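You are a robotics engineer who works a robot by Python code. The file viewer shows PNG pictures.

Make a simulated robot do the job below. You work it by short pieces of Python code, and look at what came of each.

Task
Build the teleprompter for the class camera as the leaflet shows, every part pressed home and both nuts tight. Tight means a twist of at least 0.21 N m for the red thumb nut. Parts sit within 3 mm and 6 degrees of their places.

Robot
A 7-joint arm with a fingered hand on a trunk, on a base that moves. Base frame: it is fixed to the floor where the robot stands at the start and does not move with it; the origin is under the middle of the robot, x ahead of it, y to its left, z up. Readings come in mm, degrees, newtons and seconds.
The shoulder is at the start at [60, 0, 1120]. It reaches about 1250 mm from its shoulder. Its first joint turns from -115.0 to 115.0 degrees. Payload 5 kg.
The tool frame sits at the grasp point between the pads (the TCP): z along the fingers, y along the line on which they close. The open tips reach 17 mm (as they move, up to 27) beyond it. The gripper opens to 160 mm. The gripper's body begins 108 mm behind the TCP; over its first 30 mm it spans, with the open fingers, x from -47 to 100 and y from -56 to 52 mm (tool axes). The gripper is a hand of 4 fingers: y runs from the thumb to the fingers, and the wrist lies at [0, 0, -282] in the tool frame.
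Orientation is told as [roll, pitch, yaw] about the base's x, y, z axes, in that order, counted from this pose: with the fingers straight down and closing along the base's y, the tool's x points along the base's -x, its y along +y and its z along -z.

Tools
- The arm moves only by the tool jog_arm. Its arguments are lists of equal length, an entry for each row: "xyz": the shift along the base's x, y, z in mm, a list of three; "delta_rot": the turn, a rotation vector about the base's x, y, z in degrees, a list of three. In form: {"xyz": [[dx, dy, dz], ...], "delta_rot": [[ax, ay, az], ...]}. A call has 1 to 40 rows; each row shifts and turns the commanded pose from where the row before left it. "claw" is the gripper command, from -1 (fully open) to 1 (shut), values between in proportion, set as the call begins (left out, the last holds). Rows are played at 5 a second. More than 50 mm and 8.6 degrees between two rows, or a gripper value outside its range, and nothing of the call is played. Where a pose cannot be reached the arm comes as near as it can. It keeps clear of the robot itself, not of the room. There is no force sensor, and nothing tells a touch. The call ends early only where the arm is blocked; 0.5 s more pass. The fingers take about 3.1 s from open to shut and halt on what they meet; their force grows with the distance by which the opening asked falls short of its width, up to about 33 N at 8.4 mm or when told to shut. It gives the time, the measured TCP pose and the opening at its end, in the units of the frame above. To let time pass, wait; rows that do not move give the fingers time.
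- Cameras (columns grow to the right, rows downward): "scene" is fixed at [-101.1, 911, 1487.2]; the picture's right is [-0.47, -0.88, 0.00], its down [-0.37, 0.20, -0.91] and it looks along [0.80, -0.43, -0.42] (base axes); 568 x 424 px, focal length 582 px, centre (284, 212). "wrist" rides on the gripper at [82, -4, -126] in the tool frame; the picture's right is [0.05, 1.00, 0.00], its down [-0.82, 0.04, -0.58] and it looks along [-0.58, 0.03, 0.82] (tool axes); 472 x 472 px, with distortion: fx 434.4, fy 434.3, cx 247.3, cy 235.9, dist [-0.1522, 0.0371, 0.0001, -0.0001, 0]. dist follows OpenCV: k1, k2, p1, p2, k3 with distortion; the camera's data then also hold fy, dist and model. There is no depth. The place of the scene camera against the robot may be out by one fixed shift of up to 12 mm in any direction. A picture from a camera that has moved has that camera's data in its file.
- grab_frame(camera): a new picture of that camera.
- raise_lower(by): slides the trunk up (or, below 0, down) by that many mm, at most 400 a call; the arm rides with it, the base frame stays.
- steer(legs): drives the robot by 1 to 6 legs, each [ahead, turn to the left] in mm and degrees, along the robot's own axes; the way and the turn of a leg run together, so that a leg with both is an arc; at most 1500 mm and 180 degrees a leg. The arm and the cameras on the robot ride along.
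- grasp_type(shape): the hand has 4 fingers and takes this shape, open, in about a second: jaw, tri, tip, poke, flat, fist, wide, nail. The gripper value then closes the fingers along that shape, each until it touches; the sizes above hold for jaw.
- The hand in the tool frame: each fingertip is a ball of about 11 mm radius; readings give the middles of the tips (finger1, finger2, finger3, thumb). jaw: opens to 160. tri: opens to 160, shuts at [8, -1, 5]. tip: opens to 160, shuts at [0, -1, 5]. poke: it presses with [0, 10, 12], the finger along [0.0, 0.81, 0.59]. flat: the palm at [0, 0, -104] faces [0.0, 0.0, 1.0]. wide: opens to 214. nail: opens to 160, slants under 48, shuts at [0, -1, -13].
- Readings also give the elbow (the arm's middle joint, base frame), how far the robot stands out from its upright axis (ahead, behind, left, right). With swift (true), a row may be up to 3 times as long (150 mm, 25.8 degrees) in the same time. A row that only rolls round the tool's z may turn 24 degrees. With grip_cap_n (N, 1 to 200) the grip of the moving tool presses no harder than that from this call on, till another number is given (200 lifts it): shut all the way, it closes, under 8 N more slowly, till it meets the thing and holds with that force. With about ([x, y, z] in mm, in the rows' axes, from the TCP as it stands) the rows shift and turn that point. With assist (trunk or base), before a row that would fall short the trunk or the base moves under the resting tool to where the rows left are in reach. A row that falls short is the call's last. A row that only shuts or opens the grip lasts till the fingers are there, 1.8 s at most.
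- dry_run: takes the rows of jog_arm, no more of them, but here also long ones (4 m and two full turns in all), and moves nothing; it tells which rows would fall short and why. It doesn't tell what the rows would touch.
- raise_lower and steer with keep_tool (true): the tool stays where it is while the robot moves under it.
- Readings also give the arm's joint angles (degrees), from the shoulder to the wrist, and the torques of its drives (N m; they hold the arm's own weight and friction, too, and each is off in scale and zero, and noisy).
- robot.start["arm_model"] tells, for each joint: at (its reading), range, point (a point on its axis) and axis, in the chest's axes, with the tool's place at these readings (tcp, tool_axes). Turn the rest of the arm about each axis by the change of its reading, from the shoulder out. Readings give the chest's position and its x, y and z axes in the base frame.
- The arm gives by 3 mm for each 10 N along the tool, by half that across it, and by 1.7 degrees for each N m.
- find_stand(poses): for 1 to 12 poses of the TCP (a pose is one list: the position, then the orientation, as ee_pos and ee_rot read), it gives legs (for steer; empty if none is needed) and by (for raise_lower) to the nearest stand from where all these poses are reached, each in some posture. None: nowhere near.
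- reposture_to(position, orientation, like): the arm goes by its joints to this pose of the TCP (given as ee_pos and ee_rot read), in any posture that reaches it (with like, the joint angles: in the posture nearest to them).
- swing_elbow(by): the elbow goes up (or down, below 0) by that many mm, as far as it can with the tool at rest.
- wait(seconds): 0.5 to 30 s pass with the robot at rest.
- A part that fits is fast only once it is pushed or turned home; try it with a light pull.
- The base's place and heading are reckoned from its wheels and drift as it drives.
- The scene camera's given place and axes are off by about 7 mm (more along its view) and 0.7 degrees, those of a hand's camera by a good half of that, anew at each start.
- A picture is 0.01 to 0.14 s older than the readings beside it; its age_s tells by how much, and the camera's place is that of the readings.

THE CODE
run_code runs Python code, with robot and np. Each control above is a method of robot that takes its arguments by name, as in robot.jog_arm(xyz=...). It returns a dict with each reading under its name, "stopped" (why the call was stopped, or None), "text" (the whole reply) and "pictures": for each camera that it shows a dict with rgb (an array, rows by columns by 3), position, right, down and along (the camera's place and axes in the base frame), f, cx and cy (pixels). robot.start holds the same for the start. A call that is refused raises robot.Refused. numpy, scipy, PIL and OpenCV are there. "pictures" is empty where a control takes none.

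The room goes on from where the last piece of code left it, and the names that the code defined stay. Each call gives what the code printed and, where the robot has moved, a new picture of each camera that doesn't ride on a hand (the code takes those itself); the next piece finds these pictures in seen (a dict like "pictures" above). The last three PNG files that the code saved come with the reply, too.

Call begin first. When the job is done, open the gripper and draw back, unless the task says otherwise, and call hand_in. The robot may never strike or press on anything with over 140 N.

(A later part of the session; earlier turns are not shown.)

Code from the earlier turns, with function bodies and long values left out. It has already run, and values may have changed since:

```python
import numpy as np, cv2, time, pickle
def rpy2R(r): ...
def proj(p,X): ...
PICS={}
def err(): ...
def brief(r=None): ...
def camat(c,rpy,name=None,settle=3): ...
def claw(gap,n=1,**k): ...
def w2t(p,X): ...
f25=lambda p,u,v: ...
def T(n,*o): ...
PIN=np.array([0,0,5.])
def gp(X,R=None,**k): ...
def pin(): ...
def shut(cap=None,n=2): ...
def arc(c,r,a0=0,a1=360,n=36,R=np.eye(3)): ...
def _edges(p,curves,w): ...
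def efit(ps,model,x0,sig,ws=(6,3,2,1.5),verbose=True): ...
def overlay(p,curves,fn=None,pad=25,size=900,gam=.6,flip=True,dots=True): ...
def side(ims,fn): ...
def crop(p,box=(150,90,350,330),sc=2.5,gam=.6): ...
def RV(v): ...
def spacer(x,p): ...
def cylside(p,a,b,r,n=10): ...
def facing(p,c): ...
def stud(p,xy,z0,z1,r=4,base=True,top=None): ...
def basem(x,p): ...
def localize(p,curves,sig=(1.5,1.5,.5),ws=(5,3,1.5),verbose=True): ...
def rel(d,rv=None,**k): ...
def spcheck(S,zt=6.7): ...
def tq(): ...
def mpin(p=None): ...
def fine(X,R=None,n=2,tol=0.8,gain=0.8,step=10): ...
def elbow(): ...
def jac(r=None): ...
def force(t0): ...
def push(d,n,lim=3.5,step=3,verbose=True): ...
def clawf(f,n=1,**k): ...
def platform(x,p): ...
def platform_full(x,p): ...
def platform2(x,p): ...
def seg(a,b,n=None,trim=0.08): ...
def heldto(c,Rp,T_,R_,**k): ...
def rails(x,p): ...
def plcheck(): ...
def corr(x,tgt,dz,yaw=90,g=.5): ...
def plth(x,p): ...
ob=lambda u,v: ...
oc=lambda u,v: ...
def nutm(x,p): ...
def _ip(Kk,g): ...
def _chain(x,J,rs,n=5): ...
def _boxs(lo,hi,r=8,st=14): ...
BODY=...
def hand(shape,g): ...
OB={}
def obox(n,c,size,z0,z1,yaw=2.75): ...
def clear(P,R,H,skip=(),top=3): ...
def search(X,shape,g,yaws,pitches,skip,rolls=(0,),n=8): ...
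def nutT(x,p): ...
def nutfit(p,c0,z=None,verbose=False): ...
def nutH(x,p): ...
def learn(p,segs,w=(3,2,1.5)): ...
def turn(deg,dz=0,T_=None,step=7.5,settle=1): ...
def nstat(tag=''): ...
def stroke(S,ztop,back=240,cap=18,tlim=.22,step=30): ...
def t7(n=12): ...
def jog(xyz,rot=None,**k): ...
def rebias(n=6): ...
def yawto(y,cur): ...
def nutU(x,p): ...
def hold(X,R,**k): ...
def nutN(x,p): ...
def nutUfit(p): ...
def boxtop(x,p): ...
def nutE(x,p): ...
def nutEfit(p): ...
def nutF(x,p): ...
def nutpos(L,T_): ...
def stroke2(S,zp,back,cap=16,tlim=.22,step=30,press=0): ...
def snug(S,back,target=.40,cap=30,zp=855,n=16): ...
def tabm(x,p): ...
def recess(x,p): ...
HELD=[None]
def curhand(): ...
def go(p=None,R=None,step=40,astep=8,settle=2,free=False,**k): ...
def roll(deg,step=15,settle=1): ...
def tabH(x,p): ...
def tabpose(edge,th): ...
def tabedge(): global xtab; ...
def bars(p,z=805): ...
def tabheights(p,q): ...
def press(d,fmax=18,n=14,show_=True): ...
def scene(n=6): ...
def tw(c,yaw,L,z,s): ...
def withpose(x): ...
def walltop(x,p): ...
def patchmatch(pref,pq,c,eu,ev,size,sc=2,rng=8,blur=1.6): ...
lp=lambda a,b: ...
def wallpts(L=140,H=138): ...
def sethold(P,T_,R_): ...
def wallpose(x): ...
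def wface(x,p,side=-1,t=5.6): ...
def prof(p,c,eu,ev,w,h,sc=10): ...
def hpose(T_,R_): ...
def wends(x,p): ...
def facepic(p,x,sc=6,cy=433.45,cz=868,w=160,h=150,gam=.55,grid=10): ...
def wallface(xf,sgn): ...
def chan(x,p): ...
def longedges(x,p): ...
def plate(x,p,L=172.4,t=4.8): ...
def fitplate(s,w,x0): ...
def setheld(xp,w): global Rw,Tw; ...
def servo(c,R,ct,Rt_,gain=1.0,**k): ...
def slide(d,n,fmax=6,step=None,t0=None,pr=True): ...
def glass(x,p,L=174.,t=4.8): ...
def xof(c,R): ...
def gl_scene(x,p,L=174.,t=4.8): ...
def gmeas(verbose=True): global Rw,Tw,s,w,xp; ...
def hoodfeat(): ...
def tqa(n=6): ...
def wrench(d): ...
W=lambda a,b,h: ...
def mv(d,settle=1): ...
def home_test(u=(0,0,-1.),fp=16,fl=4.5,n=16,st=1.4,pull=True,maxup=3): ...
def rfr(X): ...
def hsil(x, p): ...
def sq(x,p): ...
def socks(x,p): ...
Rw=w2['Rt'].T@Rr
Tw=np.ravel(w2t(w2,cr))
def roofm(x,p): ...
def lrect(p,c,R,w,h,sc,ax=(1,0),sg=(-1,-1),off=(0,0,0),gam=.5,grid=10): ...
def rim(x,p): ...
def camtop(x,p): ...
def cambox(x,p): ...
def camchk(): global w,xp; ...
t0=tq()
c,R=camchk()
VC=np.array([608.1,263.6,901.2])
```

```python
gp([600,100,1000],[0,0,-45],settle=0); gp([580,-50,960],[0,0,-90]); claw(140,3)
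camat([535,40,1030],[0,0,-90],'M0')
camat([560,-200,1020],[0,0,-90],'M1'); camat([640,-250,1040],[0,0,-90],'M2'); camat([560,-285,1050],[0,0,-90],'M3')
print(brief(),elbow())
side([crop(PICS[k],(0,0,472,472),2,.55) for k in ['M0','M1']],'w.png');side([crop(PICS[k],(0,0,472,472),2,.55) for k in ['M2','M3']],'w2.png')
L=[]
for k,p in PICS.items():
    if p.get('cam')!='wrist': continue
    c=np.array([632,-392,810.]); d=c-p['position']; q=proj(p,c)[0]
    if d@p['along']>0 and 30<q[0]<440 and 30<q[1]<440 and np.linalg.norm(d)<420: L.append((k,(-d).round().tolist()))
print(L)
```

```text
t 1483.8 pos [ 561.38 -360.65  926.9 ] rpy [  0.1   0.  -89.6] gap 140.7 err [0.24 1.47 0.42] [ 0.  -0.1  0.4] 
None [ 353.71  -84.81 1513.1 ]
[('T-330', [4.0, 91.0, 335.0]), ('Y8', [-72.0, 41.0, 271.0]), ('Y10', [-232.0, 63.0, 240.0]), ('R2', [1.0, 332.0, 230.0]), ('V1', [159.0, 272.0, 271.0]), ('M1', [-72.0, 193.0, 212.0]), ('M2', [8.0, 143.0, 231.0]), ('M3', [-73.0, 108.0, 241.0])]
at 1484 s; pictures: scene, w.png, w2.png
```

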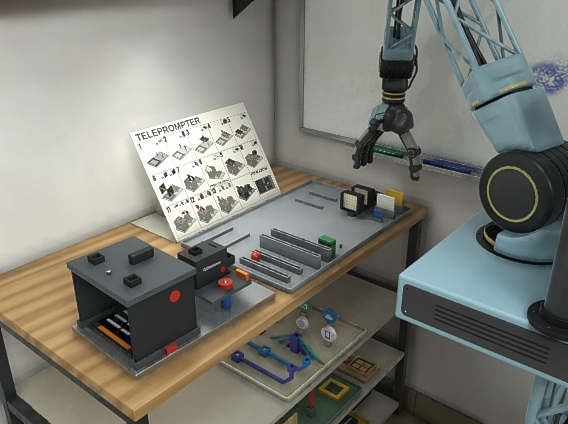

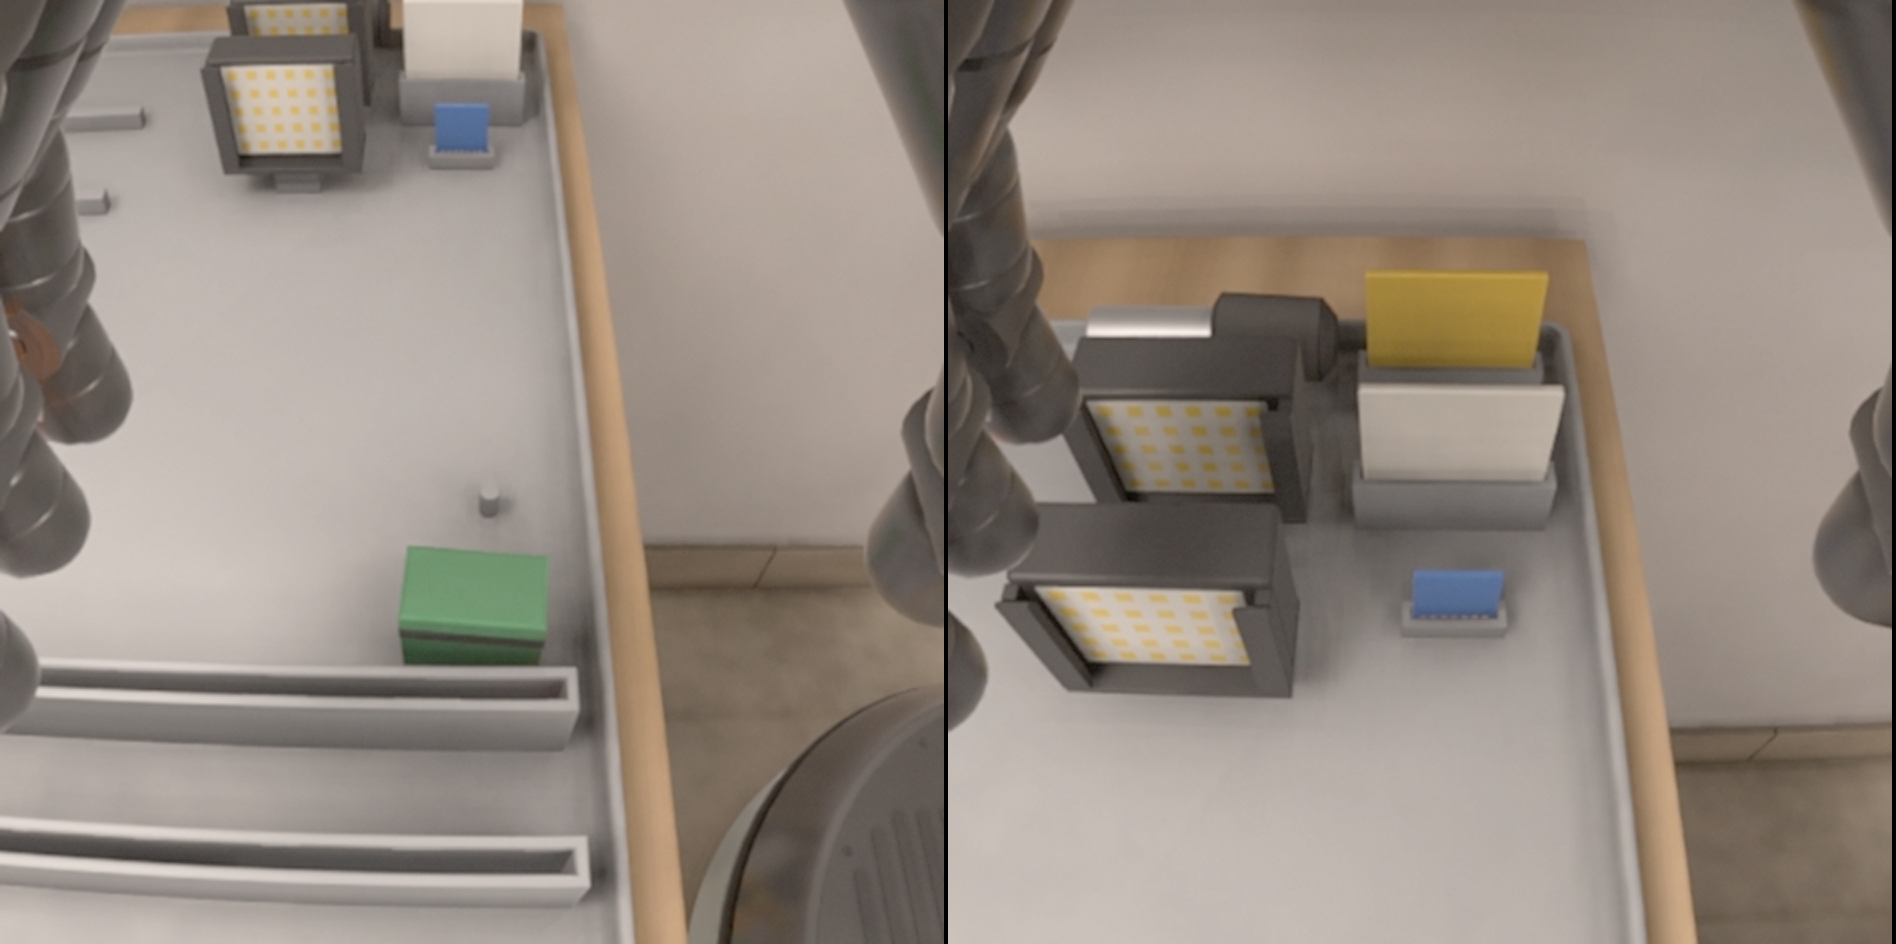

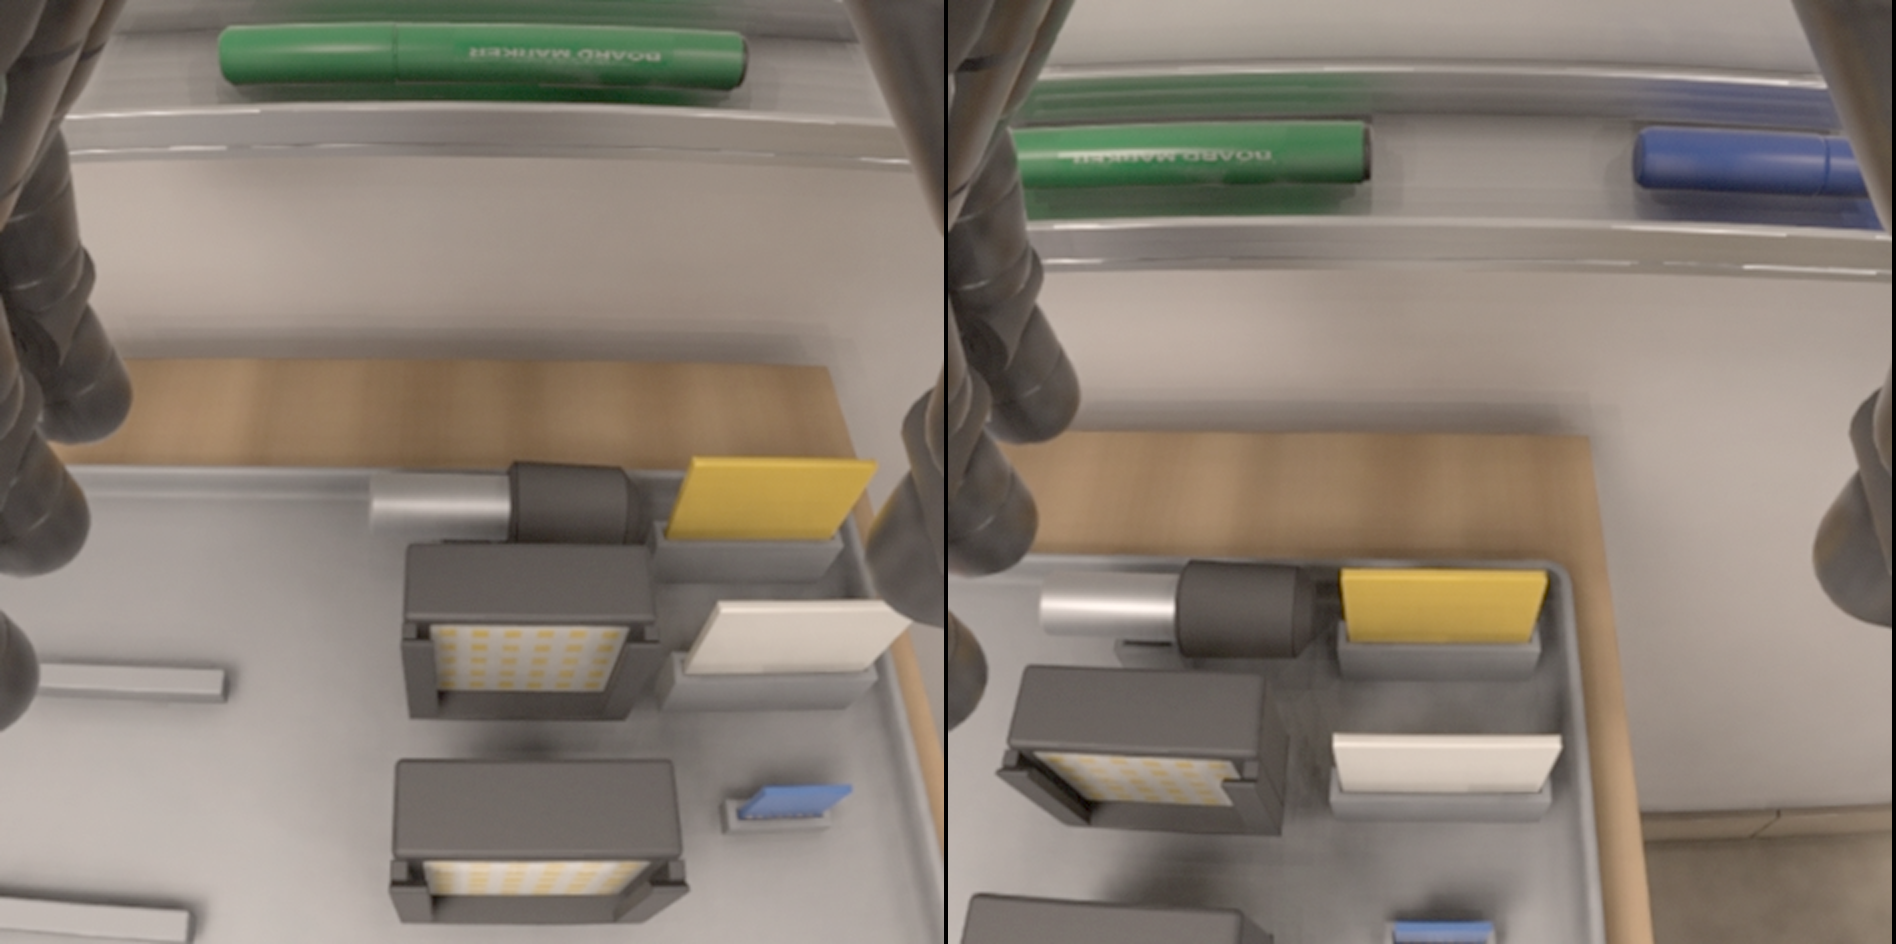

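```python
M0,M1,M2,M3=[PICS[k] for k in ('M0','M1','M2','M3')]
def d2(p,X,Y): 
    if X>=948: X-=948
    return (p,471.25-X/2,471.25-Y/2)
a=T('SD far',d2(M0,436,104),d2(M1,1413,572),d2(M2,768,787),d2(M3,1395,923))
b=T('SD near',d2(M0,488,104),d2(M1,1503,572),d2(M2,851,787),d2(M3,1491,925))
T('W far',d2(M1,1360,386),d2(M2,718,603),d2(M3,1334,736)); T('W near',d2(M1,1562,387),d2(M3,1560,737))
T('Y far',d2(M1,1366,272),d2(M2,691,459),d2(M3,1341,570)); T('Y near',d2(M1,1547,273),d2(M2,875,462),d2(M3,1546,572))
T('L1 back far',d2(M0,216,39),d2(M2,398,761),d2(M3,970,897)); T('L1 back near',d2(M0,357,36),d2(M1,1277,506),d2(M2,673,762),d2(M3,1243,911))
T('L2 back far',d2(M1,1080,340),d2(M2,408,546),d2(M3,1025,668)); T('L2 back near',d2(M1,1297,340),d2(M2,648,547),d2(M3,1264,677))
T('L2 lip far',d2(M2,402,641),d2(M3,998,774)); T('L2 lip near',d2(M1,1306,412),d2(M2,660,643),d2(M3,1260,782))
T('L1 lip far',d2(M0,204,68),d2(M1,998,601),d2(M2,389,884)); T('L1 lip near',d2(M1,1273,609),d2(M2,689,889))
Rt_=RV([0,0,2.75]); o=np.array([630,-392,815.])
side([lrect(PICS[k],o,Rt_,130,90,5,ax=(0,1),sg=(-1,1),off=(0,10,0)) for k in ('T-330','Y8','M3')],'w.png')
side([lrect(PICS[k],o,Rt_,130,80,5,ax=(0,2),sg=(-1,-1),off=(0,0,0)) for k in ('V1','M1','M2')],'w2.png')
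```

```text
SD far [ 561.75 -312.    817.48] [0.3  0.97 0.77 0.23]
SD near [ 538.26 -312.9   817.54] [0.24 0.24 0.2  0.21]
W far [ 578.83 -349.68  847.9 ] [0.23 0.16 0.15]
W near [ 525.23 -352.28  848.37] [0.3 0.3]
Y far [ 581.31 -394.85  847.44] [0.05 0.11 0.16]
Y near [ 527.3  -397.03  848.11] [0.29 0.36 0.33]
L1 back far [ 654.66 -304.51  852.14] [0.3  0.24 0.36]
L1 back near [ 594.24 -307.95  851.73] [0.16 0.57 0.26 0.29]
L2 back far [ 657.42 -359.16  851.86] [0.48 0.44 0.12]
L2 back near [ 596.8  -361.92  852.15] [0.56 0.69 0.21]
L2 lip far [ 655.99 -332.35  853.39] [0.55 0.55]
L2 lip near [ 593.67 -337.66  849.45] [1.94 0.94 1.13]
L1 lip far [ 653.69 -278.45  852.81] [0.85 0.57 0.48]
L1 lip near [ 592.1  -281.    851.99] [0.36 0.36]
at 1484 s; pictures: w.png, w2.png
```

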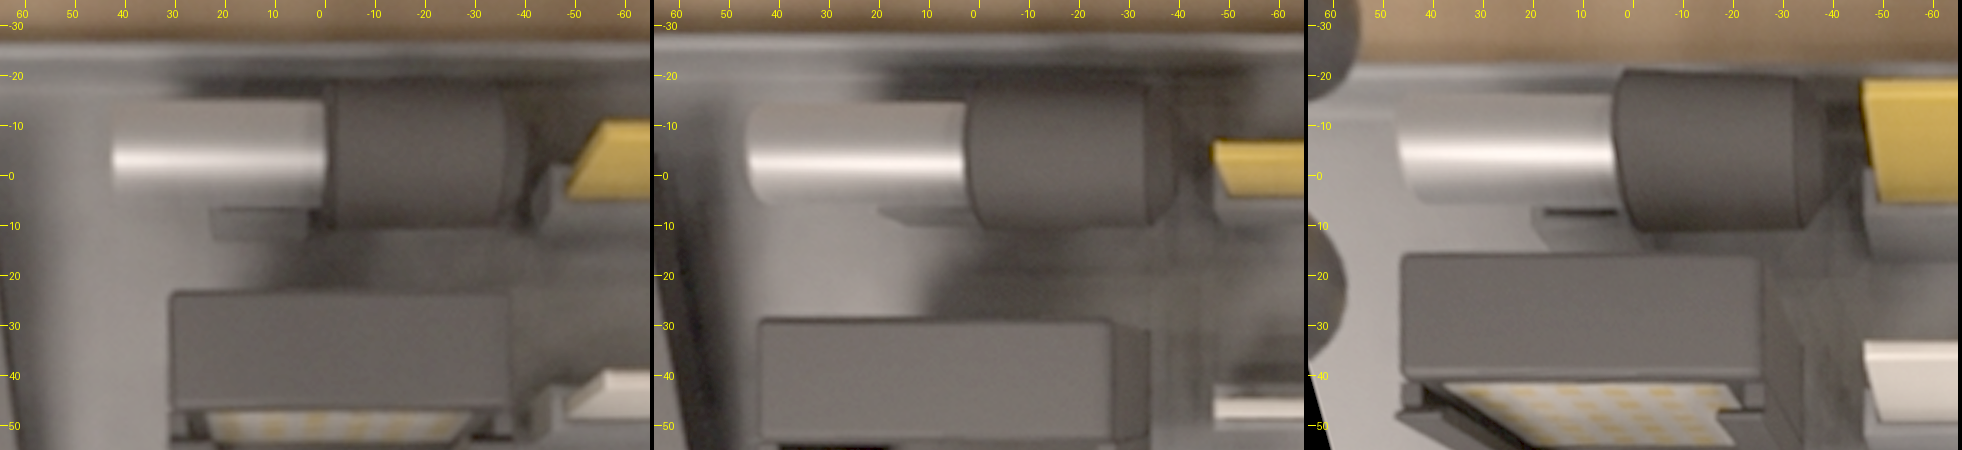

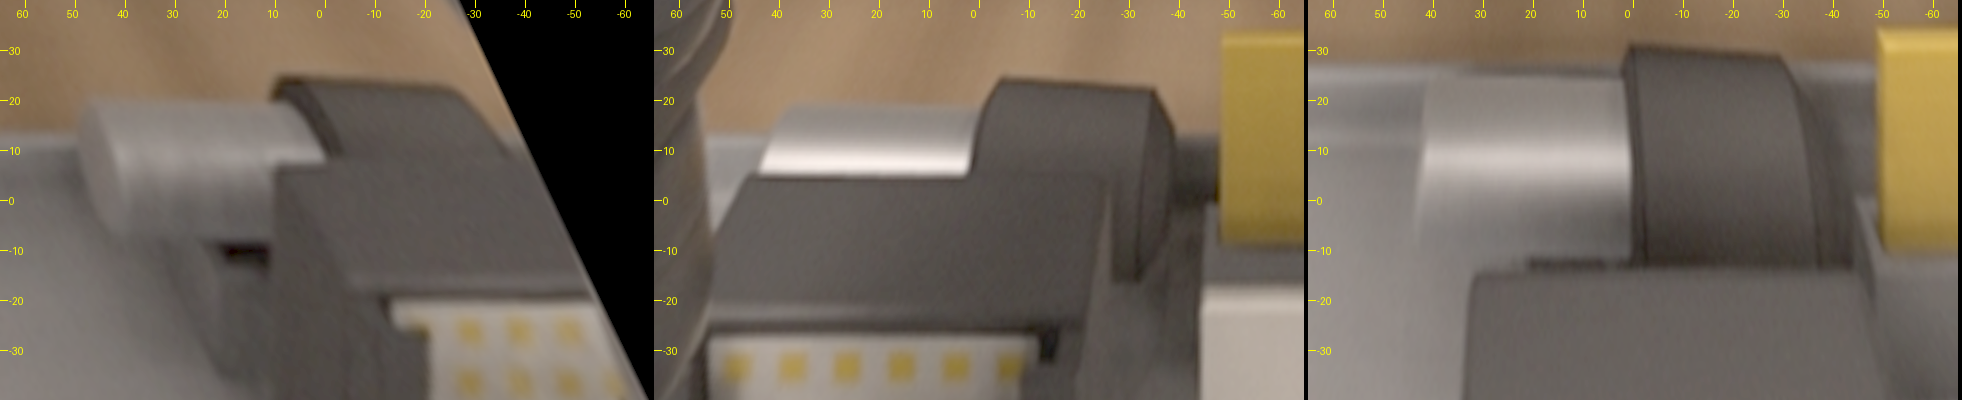

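```python
MP=[PICS[k] for k in ('T-330','Y8','M3','M2','M1','V1')]
def micm(x,p):
    c=np.array(x[:3]); R=RV([0,0,x[3]]); e=R[:,0]
    C=cylside(p,c+e*6,c+e*40,x[4],10); D_=cylside(p,c-e*4,c-e*30,x[5],8)
    far=lambda L:[max(L,key=lambda q:q[:,2].mean())]
    return far(C)+far(D_) if p['position'][1]>-260 else C+D_
xm=efit(MP,micm,[631,-395.5,815.5,2.75,10,14],[.1,2,2,1,1,1],ws=(4,3,2))
for i,k in enumerate(('Y8','M3','M1')): overlay(PICS[k],micm(xm,PICS[k]),'g%d.png'%i,size=700,pad=40)
print(OB['wall'],OB['shelf'],OB['floor'])
```

```text
fit [ 631.   -395.67  816.6     2.04   10.03   14.34] med|res| 0.25 px, n 144/162
(array([ 758.4 , -529.94, 1200.  ]), array([1200.,   50., 1200.]), array([[ 1.  , -0.05,  0.  ],
       [ 0.05,  1.  ,  0.  ],
       [ 0.  ,  0.  ,  1.  ]])) (array([ 408.08, -478.25,  924.  ]), array([350.,  35.,  12.]), array([[ 1.  , -0.05,  0.  ],
       [ 0.05,  1.  ,  0.  ],
       [ 0.  ,  0.  ,  1.  ]])) (array([ 670. , -140. ,  762.5]), array([172.5, 285. ,  22.5]), array([[ 1.  , -0.05,  0.  ],
       [ 0.05,  1.  ,  0.  ],
       [ 0.  ,  0.  ,  1.  ]]))
at 1484 s; pictures: g0.png, g1.png, g2.png
```

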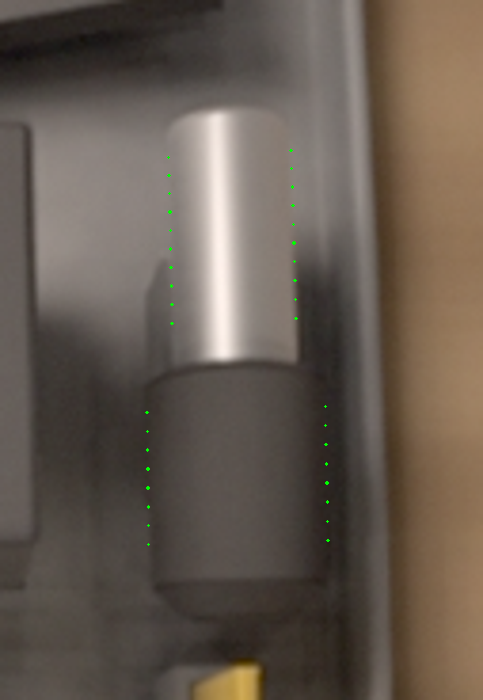

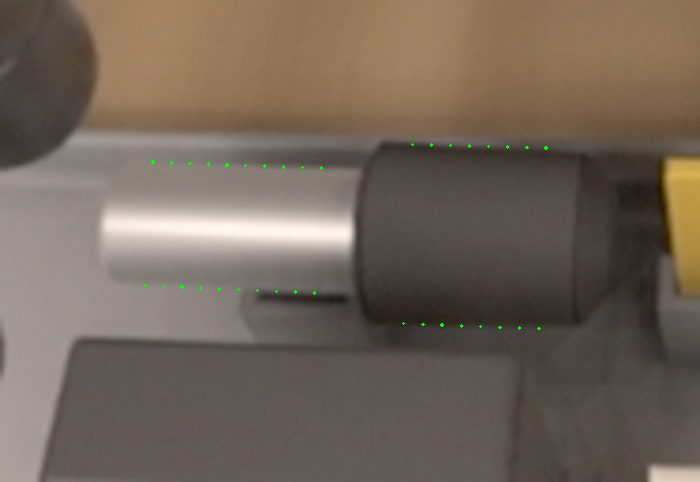

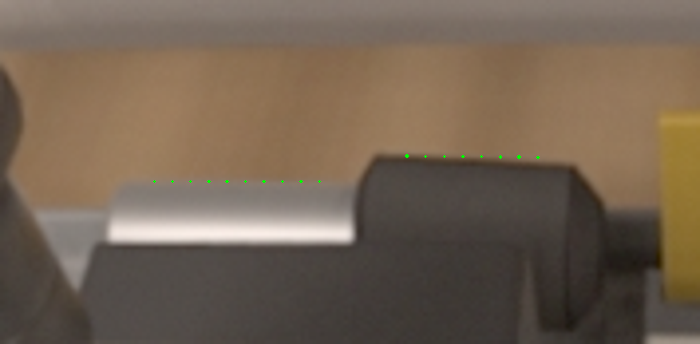

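```python
ex=Rt_[:,0]; ey=Rt_[:,1]
obox('L1',np.array([624.45,-306.2,0])+ey*11,(61,22),797,852.2); obox('L2',np.array([627.1,-360.5,0])+ey*11,(61,22),797,852.2)
obox('L1lip',np.array([624.45,-306.2,0])+ey*24.5,(62,5),797,851.5); obox('L2lip',np.array([627.1,-360.5,0])+ey*24.5,(62,5),797,851.5)
obox('L1f',np.array([624.45,-306.2,0])+ey*11,(21,21),785,797); obox('L2f',np.array([627.1,-360.5,0])+ey*11,(21,21),785,797)
obox('fw',(552.0,-351),(54,3),785,848.2); obox('fy',(554.3,-395.9),(54,3),785,847.8); obox('fwH',(552.0,-351),(61,9.5),785,806); obox('fyH',(554.3,-395.9),(61,9.5),785,806)
obox('sd',(550,-312.45),(23.6,2.4),785,817.5); obox('sdH',(550,-312.45),(31,9),785,794)
MC0=np.array([631,-395.7,816.6]); obox('mic',MC0+ex*21.5,(43,20),806.6,826.6); obox('foam',MC0-ex*19.5,(39,28.6),802.3,831); obox('micH',MC0+ex*10,(21,21),785,799)
obox('rimR',np.array([690,-395.7+2.8,0])-ey*27.5,(350,4),785,794.5)
import itertools
res=[]
for shape in ('tip','jaw','tri'):
  H=hand(shape,28)
  for side_ in (0,180):
    for lx in (28,33,37):
      for al in range(-45,21,5):      # lean about the mic's axis (neg: wrist towards +y)
        for pt in range(0,76,5):      # lean towards +x
          for sk in (-12,0,12):
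            R=Rt_@RV([al,0,0])@RV([0,0,sk])@RV([0,pt,0])@rpy2R([0,0,side_])
            X=MC0+ex*lx; c=clear(X-R@PIN,R,H,{'mic'},3); res.append((c[0][0],shape,side_,lx,al,pt,sk,c))
res.sort(key=lambda t:-t[0])
for sh in ('tip','jaw','tri'):
  for sd_ in (0,180):
    for t in [t for t in res if t[1]==sh and t[2]==sd_][:3]+[t for t in res if t[1]==sh and t[2]==sd_ and t[6]==0][:2]: print(t[1:7],[(float(a),b,c) for a,b,c in t[7]])
```

```text
('tip', 0, 37, 15, 70, 0) [(-1.2, 'shelf', 'body'), (3.1, 'L2', 'f2'), (3.1, 'rimR', 'thumb')]
('tip', 0, 33, 10, 75, 0) [(-1.3, 'rimR', 'body'), (-0.8, 'L1', 'f1idle'), (-0.4, 'L2', 'f2')]
('tip', 0, 37, 10, 75, 0) [(-1.3, 'rimR', 'body'), (-0.6, 'L1', 'f1idle'), (1.1, 'floor', 'body')]
('tip', 0, 37, 15, 70, 0) [(-1.2, 'shelf', 'body'), (3.1, 'L2', 'f2'), (3.1, 'rimR', 'thumb')]
('tip', 0, 33, 10, 75, 0) [(-1.3, 'rimR', 'body'), (-0.8, 'L1', 'f1idle'), (-0.4, 'L2', 'f2')]
('tip', 180, 28, -35, 0, 0) [(-16.1, 'shelf', 'f1idle'), (-14.7, 'L2lip', 'thumb'), (-14.4, 'L2', 'thumb')]
('tip', 180, 33, -35, 0, 0) [(-16.1, 'shelf', 'f1idle'), (-11.4, 'wall', 'f1idle'), (-11.0, 'L1', 'thumb')]
('tip', 180, 37, -35, 0, 0) [(-16.1, 'shelf', 'f1idle'), (-11.4, 'wall', 'f1idle'), (-7.3, 'L1', 'thumb')]
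('tip', 180, 28, -35, 0, 0) [(-16.1, 'shelf', 'f1idle'), (-14.7, 'L2lip', 'thumb'), (-14.4, 'L2', 'thumb')]
('tip', 180, 33, -35, 0, 0) [(-16.1, 'shelf', 'f1idle'), (-11.4, 'wall', 'f1idle'), (-11.0, 'L1', 'thumb')]
('jaw', 0, 37, 15, 70, 0) [(-1.2, 'shelf', 'body'), (-0.3, 'floor', 'f3'), (1.5, 'L2', 'f1')]
('jaw', 0, 37, 20, 70, 12) [(-1.5, 'L2', 'f2'), (1.2, 'rimR', 'thumb'), (1.2, 'shelf', 'body')]
('jaw', 0, 37, 20, 75, 12) [(-1.5, 'L2', 'f2'), (1.1, 'rimR', 'thumb'), (2.1, 'floor', 'f3')]
('jaw', 0, 37, 15, 70, 0) [(-1.2, 'shelf', 'body'), (-0.3, 'floor', 'f3'), (1.5, 'L2', 'f1')]
('jaw', 0, 33, 15, 70, 0) [(-2.7, 'shelf', 'body'), (-0.9, 'L2', 'f1'), (-0.3, 'floor', 'f3')]
('jaw', 180, 33, -35, 50, -12) [(4.9, 'floor', 'thumb'), (5.2, 'L2', 'thumb'), (6.2, 'bar2', 'thumb')]
('jaw', 180, 37, -35, 45, -12) [(4.9, 'floor', 'thumb'), (6.4, 'foam', 'f3'), (7.8, 'L2', 'thumb')]
('jaw', 180, 37, -35, 50, -12) [(4.9, 'floor', 'thumb'), (5.0, 'bar2', 'thumb'), (7.9, 'L2', 'thumb')]
('jaw', 180, 37, -35, 55, 0) [(3.6, 'L2', 'thumb'), (3.8, 'bar2', 'thumb'), (4.4, 'floor', 'thumb')]
('jaw', 180, 37, -35, 50, 0) [(3.2, 'L2', 'thumb'), (4.4, 'floor', 'thumb'), (6.6, 'rimR', 'f1')]
('tri', 0, 37, 15, 70, 0) [(-1.2, 'shelf', 'body'), (1.5, 'L2', 'f1'), (3.1, 'rimR', 'thumb')]
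('tri', 0, 37, 10, 75, 0) [(-1.3, 'rimR', 'body'), (0.2, 'L2', 'f1'), (1.1, 'floor', 'body')]
('tri', 0, 37, 10, 70, 0) [(-1.6, 'L2', 'f1'), (3.8, 'shelf', 'body'), (5.3, 'rimR', 'thumb')]
('tri', 0, 37, 15, 70, 0) [(-1.2, 'shelf', 'body'), (1.5, 'L2', 'f1'), (3.1, 'rimR', 'thumb')]
('tri', 0, 37, 10, 75, 0) [(-1.3, 'rimR', 'body'), (0.2, 'L2', 'f1'), (1.1, 'floor', 'body')]
('tri', 180, 28, -30, 60, 12) [(-9.0, 'floor', 'body'), (-8.7, 'L2', 'thumb'), (-8.0, 'wall', 'f3idle')]
('tri', 180, 33, -30, 60, 12) [(-9.0, 'floor', 'body'), (-8.0, 'wall', 'f3idle'), (-7.4, 'shelf', 'f3idle')]
('tri', 180, 28, -30, 55, 12) [(-9.2, 'L2', 'thumb'), (-9.2, 'shelf', 'f3idle'), (-8.5, 'wall', 'f3idle')]
('tri', 180, 28, -30, 60, 0) [(-10.8, 'wall', 'f3idle'), (-10.7, 'shelf', 'f3idle'), (-3.1, 'L2', 'thumb')]
('tri', 180, 33, -30, 60, 0) [(-10.8, 'wall', 'f3idle'), (-10.7, 'shelf', 'f3idle'), (0.1, 'L2', 'thumb')]
at 1484 s; pictures: none, as the robot has not moved
```

```python
def srch(X,skip,g,shapes=('tip','jaw'),sides=(0,180),als=range(-45,21,5),pts=range(-30,46,5),n=3,base=None,offs=[(0,0,0)],cost=0.02):
    res=[]; B=Rt_ if base is None else base
    for shape in shapes:
        H=hand(shape,g)
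        for sd_ in sides:
            for al in als:
                for pt in pts:
                    for of in offs:
                        R=B@RV([al,0,0])@RV([0,pt,0])@rpy2R([0,0,sd_]); c=clear(np.array(X)+B@np.array(of,float)-R@PIN,R,H,skip,3)
                        res.append((min(c[0][0],9)-cost*(abs(al)+abs(pt)),shape,sd_,al,pt,of,c))
    res.sort(key=lambda t:-t[0])
    for sh in shapes:
        for sd_ in sides:
            for t in [t for t in res if t[1]==sh and t[2]==sd_][:n]: print(t[1:6],[(float(a),b,c) for a,b,c in t[6]])
cL1=np.array([624.45,-306.2,844])+ey*13; cL2=np.array([627.1,-360.5,844])+ey*13
print('L1 across y'); srch(cL1,{'L1','L1lip'},36,pts=[0],n=1,als=range(-20,21,2),cost=.1)
print('L1 across x'); srch(cL1-[0,0,6],{'L1','L1lip'},72,sides=(90,-90),als=[0],pts=[0],n=1)
print('L2 across y with L1'); srch(cL2,{'L2','L2lip'},36,pts=[0],n=1,als=range(-20,21,2),cost=.1)
print('L2 across y no L1'); srch(cL2,{'L2','L2lip','L1','L1lip'},36,pts=[0],n=1,als=range(-20,21,2),cost=.1)
print('L2 across x'); srch(cL2,{'L2','L2lip'},68,sides=(90,-90),als=range(-30,11,5),pts=range(0,21,5),n=1)
print('mic no L2'); srch(MC0,{'mic','L2','L2lip'},28,offs=[(14,0,0),(22,0,0),(30,0,0)],n=2)
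print('mic no L1 L2'); srch(MC0,{'mic','L2','L2lip','L1','L1lip'},28,offs=[(14,0,0),(22,0,0),(30,0,0)],n=2)
```

```text
L1 across y
('tip', 0, -20, 0, (0, 0, 0)) [(0.2, 'L2lip', 'thumb'), (4.8, 'L2', 'thumb'), (16.4, 'floor', 'f1idle')]
('tip', 180, -20, 0, (0, 0, 0)) [(1.8, 'L2lip', 'f2'), (6.0, 'L2', 'f2'), (18.9, 'shelf', 'f1idle')]
('jaw', 0, -20, 0, (0, 0, 0)) [(0.2, 'L2lip', 'thumb'), (4.8, 'L2', 'thumb'), (29.8, 'L1f', 'f2')]
('jaw', 180, -20, 0, (0, 0, 0)) [(1.8, 'L2lip', 'f2'), (6.0, 'L2', 'f2'), (19.8, 'fw', 'f3')]
L1 across x
('tip', 90, 0, 0, (0, 0, 0)) [(11.9, 'fw', 'f1idle'), (16.2, 'sd', 'f1idle'), (27.6, 'fwH', 'f1idle')]
('tip', -90, 0, 0, (0, 0, 0)) [(17.1, 'sd', 'thumb'), (31.5, 'L2lip', 'thumb'), (34.3, 'bar', 'f1idle')]
('jaw', 90, 0, 0, (0, 0, 0)) [(8.0, 'L2lip', 'f1'), (11.5, 'L2', 'f1'), (11.7, 'fw', 'f1')]
('jaw', -90, 0, 0, (0, 0, 0)) [(7.9, 'L2lip', 'f3'), (11.5, 'L2', 'f3'), (17.1, 'sd', 'thumb')]
L2 across y with L1
('tip', 0, 10, 0, (0, 0, 0)) [(-3.0, 'foam', 'thumb'), (-2.6, 'L1', 'f2'), (0.5, 'shelf', 'thumb')]
('tip', 180, 6, 0, (0, 0, 0)) [(-7.6, 'shelf', 'f1idle'), (-3.7, 'L1', 'thumb'), (0.0, 'foam', 'f2')]
('jaw', 0, 10, 0, (0, 0, 0)) [(-3.0, 'foam', 'thumb'), (-2.6, 'L1', 'f1'), (0.5, 'shelf', 'thumb')]
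('jaw', 180, 12, 0, (0, 0, 0)) [(-1.9, 'foam', 'f2'), (-1.7, 'L1', 'thumb'), (4.0, 'mic', 'f1')]
L2 across y no L1
('tip', 0, -14, 0, (0, 0, 0)) [(9.4, 'foam', 'thumb'), (14.9, 'mic', 'thumb'), (20.9, 'shelf', 'thumb')]
('tip', 180, 6, 0, (0, 0, 0)) [(-7.6, 'shelf', 'f1idle'), (0.0, 'foam', 'f2'), (1.4, 'wall', 'f1idle')]
('jaw', 0, -14, 0, (0, 0, 0)) [(9.4, 'foam', 'thumb'), (14.9, 'mic', 'thumb'), (20.5, 'fw', 'f1')]
('jaw', 180, -14, 0, (0, 0, 0)) [(9.2, 'foam', 'f2'), (11.7, 'fy', 'f3'), (14.9, 'mic', 'f1')]
L2 across x
('tip', 90, 0, 20, (0, 0, 0)) [(0.7, 'fw', 'f2'), (19.8, 'shelf', 'body'), (22.1, 'fy', 'f1idle')]
('tip', -90, 0, 20, (0, 0, 0)) [(0.8, 'fw', 'thumb'), (16.4, 'floor', 'f1idle'), (19.4, 'table', 'f1idle')]
('jaw', 90, 0, 20, (0, 0, 0)) [(0.7, 'fw', 'f2'), (6.7, 'L1', 'f3'), (7.1, 'fy', 'f1')]
('jaw', -90, -25, 20, (0, 0, 0)) [(0.6, 'fw', 'thumb'), (5.3, 'mic', 'f3'), (13.0, 'L1', 'f1')]
mic no L2
('tip', 0, -5, -30, (14, 0, 0)) [(-15.0, 'L1', 'f1idle'), (-12.9, 'L1lip', 'f1idle'), (-11.5, 'shelf', 'thumb')]
('tip', 0, -10, -25, (14, 0, 0)) [(-15.1, 'L1', 'f1idle'), (-13.9, 'L1lip', 'f3idle'), (-9.8, 'L1f', 'f1idle')]
('tip', 180, -35, 0, (14, 0, 0)) [(-16.1, 'shelf', 'f1idle'), (-13.7, 'L1', 'thumb'), (-11.4, 'wall', 'f1idle')]
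('tip', 180, -35, 0, (22, 0, 0)) [(-16.1, 'shelf', 'f1idle'), (-13.7, 'L1', 'thumb'), (-11.4, 'wall', 'f1idle')]
('jaw', 0, -20, 25, (14, 0, 0)) [(-0.2, 'floor', 'f3'), (-0.1, 'shelf', 'thumb'), (1.4, 'L1', 'f1')]
('jaw', 0, -20, 25, (22, 0, 0)) [(-0.2, 'floor', 'f3'), (-0.1, 'shelf', 'thumb'), (1.4, 'L1', 'f1')]
('jaw', 180, -30, 40, (30, 0, 0)) [(4.6, 'foam', 'f3'), (4.6, 'micH', 'thumb'), (6.4, 'rimR', 'f1')]
('jaw', 180, -30, 45, (30, 0, 0)) [(4.6, 'micH', 'thumb'), (4.9, 'rimR', 'f1'), (6.5, 'floor', 'thumb')]
mic no L1 L2
('tip', 0, -15, 0, (14, 0, 0)) [(-7.4, 'L1f', 'f1idle'), (-7.2, 'shelf', 'thumb'), (-3.0, 'floor', 'f1idle')]
('tip', 0, -15, -5, (14, 0, 0)) [(-7.5, 'L1f', 'f1idle'), (-7.2, 'shelf', 'thumb'), (-5.5, 'floor', 'f1idle')]
('tip', 180, -35, 0, (14, 0, 0)) [(-16.1, 'shelf', 'f1idle'), (-11.4, 'wall', 'f1idle'), (-1.3, 'L2f', 'thumb')]
('tip', 180, -35, 0, (22, 0, 0)) [(-16.1, 'shelf', 'f1idle'), (-11.4, 'wall', 'f1idle'), (-0.2, 'micH', 'thumb')]
('jaw', 0, -25, 20, (14, 0, 0)) [(0.4, 'floor', 'f3'), (1.1, 'foam', 'f1'), (1.2, 'shelf', 'thumb')]
('jaw', 0, -25, 20, (22, 0, 0)) [(0.4, 'floor', 'f3'), (1.1, 'foam', 'f1'), (1.2, 'shelf', 'thumb')]
('jaw', 180, -30, 40, (30, 0, 0)) [(4.6, 'foam', 'f3'), (4.6, 'micH', 'thumb'), (6.4, 'rimR', 'f1')]
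('jaw', 180, -30, 45, (30, 0, 0)) [(4.6, 'micH', 'thumb'), (4.9, 'rimR', 'f1'), (6.5, 'floor', 'thumb')]
at 1484 s; pictures: none, as the robot has not moved
```

```python
print(np.array(BODY).round())
from scipy.optimize import differential_evolution
H27=hand('jaw',27); S_,N_=hand('jaw',13); m=(N_=='f1')|(N_=='f3'); H13=(S_[m],N_[m])
def micpose(v,side_=180):
    lx,al,pt,sk=v[:4]; R=Rt_@RV([al,0,0])@RV([0,0,sk])@RV([0,pt,0])@rpy2R([0,0,side_]); return MC0+ex*lx,R
def sc_(v,side_=180,skip=(),full=False):
    X,R=micpose(v,side_); a=clear(X-R@PIN,R,H27,{'mic',*skip},4); b=clear(X-R@PIN,R,H13,{'mic',*skip},2)
    if full: return [(float(x),y,z) for x,y,z in a+b]
    return -min(a[0][0],b[0][0]+1)+0.02*abs(v[3])
for lxm in (30,34,37):
  for skm in (.1,10,20):
    r=differential_evolution(sc_,[(10,lxm),(-50,20),(-10,80),(-skm,skm)],seed=1,maxiter=25,popsize=12,tol=1e-3,polish=False); print(r.x.round(1),sc_(r.x,full=True))
```

```text
[[ -42.  -48. -159.    8.]
 [ -42.  -48. -144.    8.]
 [ -42.  -48. -128.    8.]
 [ -42.  -48. -113.    8.]
 [ -42.  -32. -159.    8.]
 [ -42.  -32. -144.    8.]
 [ -42.  -32. -128.    8.]
 [ -42.  -32. -113.    8.]
 [ -42.  -16. -159.    8.]
 [ -42.  -16. -144.    8.]
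 [ -42.  -16. -128.    8.]
 [ -42.  -16. -113.    8.]
 [ -42.    0. -159.    8.]
 [ -42.    0. -144.    8.]
 [ -42.    0. -128.    8.]
 [ -42.    0. -113.    8.]
 [ -42.   16. -159.    8.]
 [ -42.   16. -144.    8.]
 [ -42.   16. -128.    8.]
 [ -42.   16. -113.    8.]
 [ -42.   32. -159.    8.]
 [ -42.   32. -144.    8.]
 [ -42.   32. -128.    8.]
 [ -42.   32. -113.    8.]
 [ -42.   48. -159.    8.]
 [ -42.   48. -144.    8.]
 [ -42.   48. -128.    8.]
 [ -42.   48. -113.    8.]
 [ -28.  -48. -159.    8.]
 [ -28.  -48. -144.    8.]
 [ -28.  -48. -128.    8.]
 [ -28.  -48. -113.    8.]
 [ -28.  -32. -159.    8.]
 [ -28.  -32. -144.    8.]
 [ -28.  -32. -128.    8.]
 [ -28.  -32. -113.    8.]
 [ -28.  -16. -159.    8.]
 [ -28.  -16. -144.    8.]
 [ -28.  -16. -128.    8.]
 [ -28.  -16. -113.    8.]
 [ -28.    0. -159.    8.]
 [ -28.    0. -144.    8.]
 [ -28.    0. -128.    8.]
 [ -28.    0. -113.    8.]
 [ -28.   16. -159.    8.]
 [ -28.   16. -144.    8.]
 [ -28.   16. -128.    8.]
 [ -28.   16. -113.    8.]
 [ -28.   32. -159.    8.]
 [ -28.   32. -144.    8.]
 [ -28.   32. -128.    8.]
 [ -28.   32. -113.    8.]
 [ -28.   48. -159.    8.]
 [ -28.   48. -144.    8.]
 [ -28.   48. -128.    8.]
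 [ -28.   48. -113.    8.]
 [ -14.  -48. -159.    8.]
 [ -14.  -48. -144.    8.]
 [ -14.  -48. -128.    8.]
 [ -14.  -48. -113.    8.]
 [ -14.  -32. -159.    8.]
 [ -14.  -32. -144.    8.]
 [ -14.  -32. -128.    8.]
 [ -14.  -32. -113.    8.]
 [ -14.  -16. -159.    8.]
 [ -14.  -16. -144.    8.]
 [ -14.  -16. -128.    8.]
 [ -14.  -16. -113.    8.]
 [ -14.    0. -159.    8.]
 [ -14.    0. -144.    8.]
 [ -14.    0. -128.    8.]
 [ -14.    0. -113.    8.]
 [ -14.   16. -159.    8.]
 [ -14.   16. -144.    8.]
 [ -14.   16. -128.    8.]
 [ -14.   16. -113.    8.]
 [ -14.   32. -159.    8.]
 [ -14.   32. -144.    8.]
 [ -14.   32. -128.    8.]
 [ -14.   32. -113.    8.]
 [ -14.   48. -159.    8.]
 [ -14.   48. -144.    8.]
 [ -14.   48. -128.    8.]
 [ -14.   48. -113.    8.]
 [   0.  -48. -159.    8.]
 [   0.  -48. -144.    8.]
 [   0.  -48. -128.    8.]
 [   0.  -48. -113.    8.]
 [   0.  -32. -159.    8.]
 [   0.  -32. -144.    8.]
 [   0.  -32. -128.    8.]
 [   0.  -32. -113.    8.]
 [   0.  -16. -159.    8.]
 [   0.  -16. -144.    8.]
 [   0.  -16. -128.    8.]
 [   0.  -16. -113.    8.]
 [   0.    0. -159.    8.]
 [   0.    0. -144.    8.]
 [   0.    0. -128.    8.]
 [   0.    0. -113.    8.]
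 [   0.   16. -159.    8.]
 [   0.   16. -144.    8.]
 [   0.   16. -128.    8.]
 [   0.   16. -113.    8.]
 [   0.   32. -159.    8.]
 [   0.   32. -144.    8.]
 [   0.   32. -128.    8.]
 [   0.   32. -113.    8.]
 [   0.   48. -159.    8.]
 [   0.   48. -144.    8.]
 [   0.   48. -128.    8.]
 [   0.   48. -113.    8.]
 [  14.  -48. -159.    8.]
 [  14.  -48. -144.    8.]
 [  14.  -48. -128.    8.]
 [  14.  -48. -113.    8.]
 [  14.  -32. -159.    8.]
 [  14.  -32. -144.    8.]
 [  14.  -32. -128.    8.]
 [  14.  -32. -113.    8.]
 [  14.  -16. -159.    8.]
 [  14.  -16. -144.    8.]
 [  14.  -16. -128.    8.]
 [  14.  -16. -113.    8.]
 [  14.    0. -159.    8.]
 [  14.    0. -144.    8.]
 [  14.    0. -128.    8.]
 [  14.    0. -113.    8.]
 [  14.   16. -159.    8.]
 [  14.   16. -144.    8.]
 [  14.   16. -128.    8.]
 [  14.   16. -113.    8.]
 [  14.   32. -159.    8.]
 [  14.   32. -144.    8.]
 [  14.   32. -128.    8.]
 [  14.   32. -113.    8.]
 [  14.   48. -159.    8.]
 [  14.   48. -144.    8.]
 [  14.   48. -128.    8.]
 [  14.   48. -113.    8.]
 [  28.  -48. -159.    8.]
 [  28.  -48. -144.    8.]
 [  28.  -48. -128.    8.]
 [  28.  -48. -113.    8.]
 [  28.  -32. -159.    8.]
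 [  28.  -32. -144.    8.]
 [  28.  -32. -128.    8.]
 [  28.  -32. -113.    8.]
 [  28.  -16. -159.    8.]
 [  28.  -16. -144.    8.]
 [  28.  -16. -128.    8.]
 [  28.  -16. -113.    8.]
 [  28.    0. -159.    8.]
 [  28.    0. -144.    8.]
 [  28.    0. -128.    8.]
 [  28.    0. -113.    8.]
 [  28.   16. -159.    8.]
 [  28.   16. -144.    8.]
 [  28.   16. -128.    8.]
 [  28.   16. -113.    8.]
 [  28.   32. -159.    8.]
 [  28.   32. -144.    8.]
 [  28.   32. -128.    8.]
 [  28.   32. -113.    8.]
 [  28.   48. -159.    8.]
 [  28.   48. -144.    8.]
 [  28.   48. -128.    8.]
 [  28.   48. -113.    8.]
 [  42.  -48. -159.    8.]
 [  42.  -48. -144.    8.]
 [  42.  -48. -128.    8.]
 [  42.  -48. -113.    8.]
 [  42.  -32. -159.    8.]
 [  42.  -32. -144.    8.]
 [  42.  -32. -128.    8.]
 [  42.  -32. -113.    8.]
 [  42.  -16. -159.    8.]
 [  42.  -16. -144.    8.]
 [  42.  -16. -128.    8.]
 [  42.  -16. -113.    8.]
 [  42.    0. -159.    8.]
 [  42.    0. -144.    8.]
 [  42.    0. -128.    8.]
 [  42.    0. -113.    8.]
 [  42.   16. -159.    8.]
 [  42.   16. -144.    8.]
 [  42.   16. -128.    8.]
 [  42.   16. -113.    8.]
 [  42.   32. -159.    8.]
 [  42.   32. -144.    8.]
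 [  42.   32. -128.    8.]
 [  42.   32. -113.    8.]
 [  42.   48. -159.    8.]
 [  42.   48. -144.    8.]
 [  42.   48. -128.    8.]
 [  42.   48. -113.    8.]
 [  58.   -7. -144.    8.]
 [  58.   -7. -125.    8.]
 [  58.    7. -144.    8.]
 [  58.    7. -125.    8.]
 [  75.   -7. -144.    8.]
 [  75.   -7. -125.    8.]
 [  75.    7. -144.    8.]
 [  75.    7. -125.    8.]
 [  92.   -7. -144.    8.]
 [  92.   -7. -125.    8.]
 [  92.    7. -144.    8.]
 [  92.    7. -125.    8.]
 [ -58.   -7. -142.    8.]
 [ -58.   -7. -128.    8.]
 [ -58.    7. -142.    8.]
 [ -58.    7. -128.    8.]
 [ -56.   -7. -142.    8.]
 [ -56.   -7. -128.    8.]
 [ -56.    7. -142.    8.]
 [ -56.    7. -128.    8.]
 [   0.    0. -185.   32.]
 [   0.    0. -210.   32.]
 [   0.    0. -235.   32.]
 [   0.    0. -282.   55.]]
[ 29.9 -38.7  59.8   0. ] [(-0.1, 'L2', 'thumb'), (-0.1, 'floor', 'thumb'), (-0.1, 'leaf', 'body'), (0.8, 'bar2', 'thumb'), (1.4, 'rimR', 'f1'), (10.6, 'foam', 'f3')]
[ 29.9 -39.8  49.8  -9.9] [(3.3, 'L2', 'thumb'), (3.3, 'floor', 'thumb'), (3.6, 'bar2', 'thumb'), (5.1, 'micH', 'thumb'), (2.6, 'foam', 'f3'), (6.1, 'rimR', 'f1')]
[ 29.8 -35.5  53.3 -13.3] [(4.3, 'L2', 'thumb'), (5.0, 'bar2', 'thumb'), (5.0, 'floor', 'thumb'), (6.2, 'foam', 'f3'), (3.3, 'rimR', 'f1'), (3.4, 'foam', 'f3')]
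[ 33.9 -41.2  51.    0. ] [(2.4, 'L2', 'thumb'), (2.5, 'floor', 'thumb'), (4.4, 'bar2', 'thumb'), (4.6, 'micH', 'thumb'), (4.6, 'rimR', 'f1'), (9.2, 'foam', 'f3')]
[ 34.  -34.9  47.3  -9.6] [(5.1, 'floor', 'thumb'), (5.2, 'L2', 'thumb'), (6.6, 'foam', 'f3'), (7.9, 'bar2', 'thumb'), (4.2, 'foam', 'f3'), (4.2, 'rimR', 'f1')]
[ 33.7 -35.1  49.  -11.2] [(5.1, 'floor', 'thumb'), (5.6, 'L2', 'thumb'), (6.6, 'bar2', 'thumb'), (6.7, 'foam', 'f3'), (4.1, 'rimR', 'f1'), (4.3, 'foam', 'f3')]
[ 37.  -37.5  49.9  -0. ] [(3.8, 'L2', 'thumb'), (3.8, 'floor', 'thumb'), (6.1, 'bar2', 'thumb'), (6.8, 'table', 'thumb'), (3.1, 'rimR', 'f1'), (11.0, 'foam', 'f3')]
[ 36.9 -33.2  42.   -7. ] [(5.7, 'floor', 'thumb'), (5.8, 'L2', 'thumb'), (6.7, 'foam', 'f3'), (8.7, 'table', 'thumb'), (4.6, 'foam', 'f3'), (4.6, 'rimR', 'f1')]
[ 36.9 -33.3  42.   -6.7] [(5.6, 'floor', 'thumb'), (5.7, 'L2', 'thumb'), (6.8, 'foam', 'f3'), (8.6, 'table', 'thumb'), (4.7, 'foam', 'f3'), (4.7, 'rimR', 'f1')]
at 1484 s; pictures: none, as the robot has not moved
```

```python
cS=np.array([550,-312.45,811.]); 
print('SD across thickness'); srch(cS,{'sd'},12,als=range(-45,11,5),pts=range(-40,21,5),n=2,cost=.05)
print('SD across width'); srch(cS,{'sd'},31,sides=(90,-90),als=range(-45,11,5),pts=range(-30,11,5),n=2,cost=.05)
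for sh in ('tip',):
  for yaw in range(-270,100,15):
    R=rpy2R([0,0,yaw]); print(yaw,[(float(a),b,c) for a,b,c in clear(cS-R@PIN,R,hand(sh,20),{'sd'},2)])
xbt=efit([M0,PICS['J1'],PICS['R0']],boxtop,[533.5,-64,829,39,23,2.75],[2,2,2,1,1,1],ws=(5,3,2)); xbt=efit([M0],boxtop,xbt,[2,2,.3,1,1,1],ws=(4,2))
overlay(M0,boxtop(xbt,M0),'w.png',size=700)
```

```text
SD across thickness
('tip', 0, -10, 0, (0, 0, 0)) [(-8.3, 'fw', 'thumb'), (-0.4, 'floor', 'f1idle'), (2.6, 'table', 'f1idle')]
('tip', 0, -10, -5, (0, 0, 0)) [(-8.3, 'fw', 'thumb'), (-3.0, 'floor', 'f1idle'), (0.0, 'table', 'f1idle')]
('tip', 180, -30, 0, (0, 0, 0)) [(1.3, 'fw', 'f2'), (1.7, 'fy', 'f1idle'), (2.3, 'sdH', 'thumb')]
('tip', 180, -35, 0, (0, 0, 0)) [(0.8, 'sdH', 'thumb'), (3.7, 'floor', 'thumb'), (4.5, 'fw', 'f2')]
('jaw', 0, -25, -5, (0, 0, 0)) [(2.9, 'sdH', 'f2'), (3.0, 'fw', 'thumb'), (3.3, 'L1lip', 'f3')]
('jaw', 0, -25, 0, (0, 0, 0)) [(2.6, 'L1lip', 'f3'), (2.9, 'sdH', 'f2'), (3.0, 'fw', 'thumb')]
('jaw', 180, -30, 0, (0, 0, 0)) [(1.3, 'fw', 'f2'), (2.2, 'L2lip', 'f1'), (2.3, 'sdH', 'thumb')]
('jaw', 180, -30, -5, (0, 0, 0)) [(0.9, 'fw', 'f3'), (2.3, 'sdH', 'thumb'), (4.0, 'L2lip', 'f1')]
SD across width
('tip', 90, 10, -20, (0, 0, 0)) [(0.5, 'shelf', 'body'), (0.6, 'sdH', 'f2'), (2.0, 'L1', 'thumb')]
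('tip', 90, 5, -20, (0, 0, 0)) [(-0.2, 'L1', 'thumb'), (0.5, 'sdH', 'f2'), (5.5, 'floor', 'f2')]
('tip', -90, -45, -30, (0, 0, 0)) [(0.5, 'sdH', 'thumb'), (0.7, 'L1lip', 'f2'), (2.0, 'L1', 'f2')]
('tip', -90, -40, -30, (0, 0, 0)) [(-0.3, 'sdH', 'thumb'), (0.7, 'L1lip', 'f2'), (1.3, 'L1', 'f2')]
('jaw', 90, 10, -30, (0, 0, 0)) [(-4.4, 'fwH', 'f1'), (-3.6, 'floor', 'f1'), (-3.4, 'sdH', 'f2')]
('jaw', 90, 10, -25, (0, 0, 0)) [(-4.8, 'fwH', 'f1'), (-1.6, 'floor', 'f1'), (-1.4, 'fw', 'f1')]
('jaw', -90, -45, -30, (0, 0, 0)) [(0.5, 'sdH', 'thumb'), (0.7, 'L1lip', 'f2'), (2.0, 'L1', 'f2')]
('jaw', -90, -40, -30, (0, 0, 0)) [(-0.3, 'sdH', 'thumb'), (0.7, 'L1lip', 'f2'), (1.3, 'L1', 'f2')]
-270 [(-9.8, 'L1', 'thumb'), (6.1, 'sdH', 'f2')]
-255 [(-15.4, 'L1', 'thumb'), (-0.7, 'L1lip', 'thumb')]
-240 [(-11.9, 'L1', 'thumb'), (-10.9, 'L1lip', 'thumb')]
-225 [(-6.6, 'L1lip', 'thumb'), (-3.3, 'L1', 'thumb')]
-210 [(-12.8, 'fw', 'f2'), (-5.5, 'fy', 'f1idle')]
-195 [(-11.1, 'fw', 'f2'), (-2.7, 'fy', 'f1idle')]
-180 [(-12.8, 'fw', 'f2'), (-6.1, 'fy', 'f1idle')]
-165 [(-22.5, 'foam', 'f1idle'), (-12.0, 'fw', 'f2')]
-150 [(-12.8, 'fw', 'f2'), (-9.6, 'foam', 'f1idle')]
-135 [(-15.3, 'L2', 'f1idle'), (-15.1, 'foam', 'f3idle')]
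-120 [(-15.1, 'foam', 'f3idle'), (-12.7, 'L2lip', 'f1idle')]
-105 [(-10.5, 'L1', 'f1idle'), (-7.7, 'L2', 'f3idle')]
-90 [(-16.2, 'L2', 'f3idle'), (-12.8, 'L1lip', 'f1idle')]
-75 [(-14.2, 'L1', 'f2'), (1.9, 'L1lip', 'f2')]
-60 [(-20.7, 'L1', 'f3idle'), (-9.9, 'L1lip', 'f2')]
-45 [(-5.2, 'fw', 'thumb'), (-4.3, 'L1lip', 'f2')]
-30 [(-14.3, 'fw', 'thumb'), (3.6, 'fwH', 'thumb')]
-15 [(-14.7, 'fw', 'thumb'), (1.3, 'fwH', 'thumb')]
0 [(-13.4, 'fw', 'thumb'), (0.4, 'fwH', 'thumb')]
15 [(-13.7, 'fw', 'thumb'), (0.8, 'fwH', 'thumb')]
30 [(-13.9, 'fw', 'thumb'), (2.6, 'fwH', 'thumb')]
45 [(-9.8, 'fw', 'thumb'), (-4.4, 'L2', 'thumb')]
60 [(-11.0, 'L2lip', 'thumb'), (-10.7, 'L2', 'thumb')]
75 [(-5.1, 'L2lip', 'thumb'), (-0.5, 'L2', 'thumb')]
90 [(-9.8, 'L1', 'thumb'), (6.1, 'sdH', 'f2')]
fit [533.55 -63.02 830.2   37.99  24.6   -1.67] med|res| 0.20 px, n 85/144
fit [533.47 -63.01 830.2   37.82  24.68  -1.65] med|res| 0.07 px, n 48/48
at 1484 s; pictures: w.png
```

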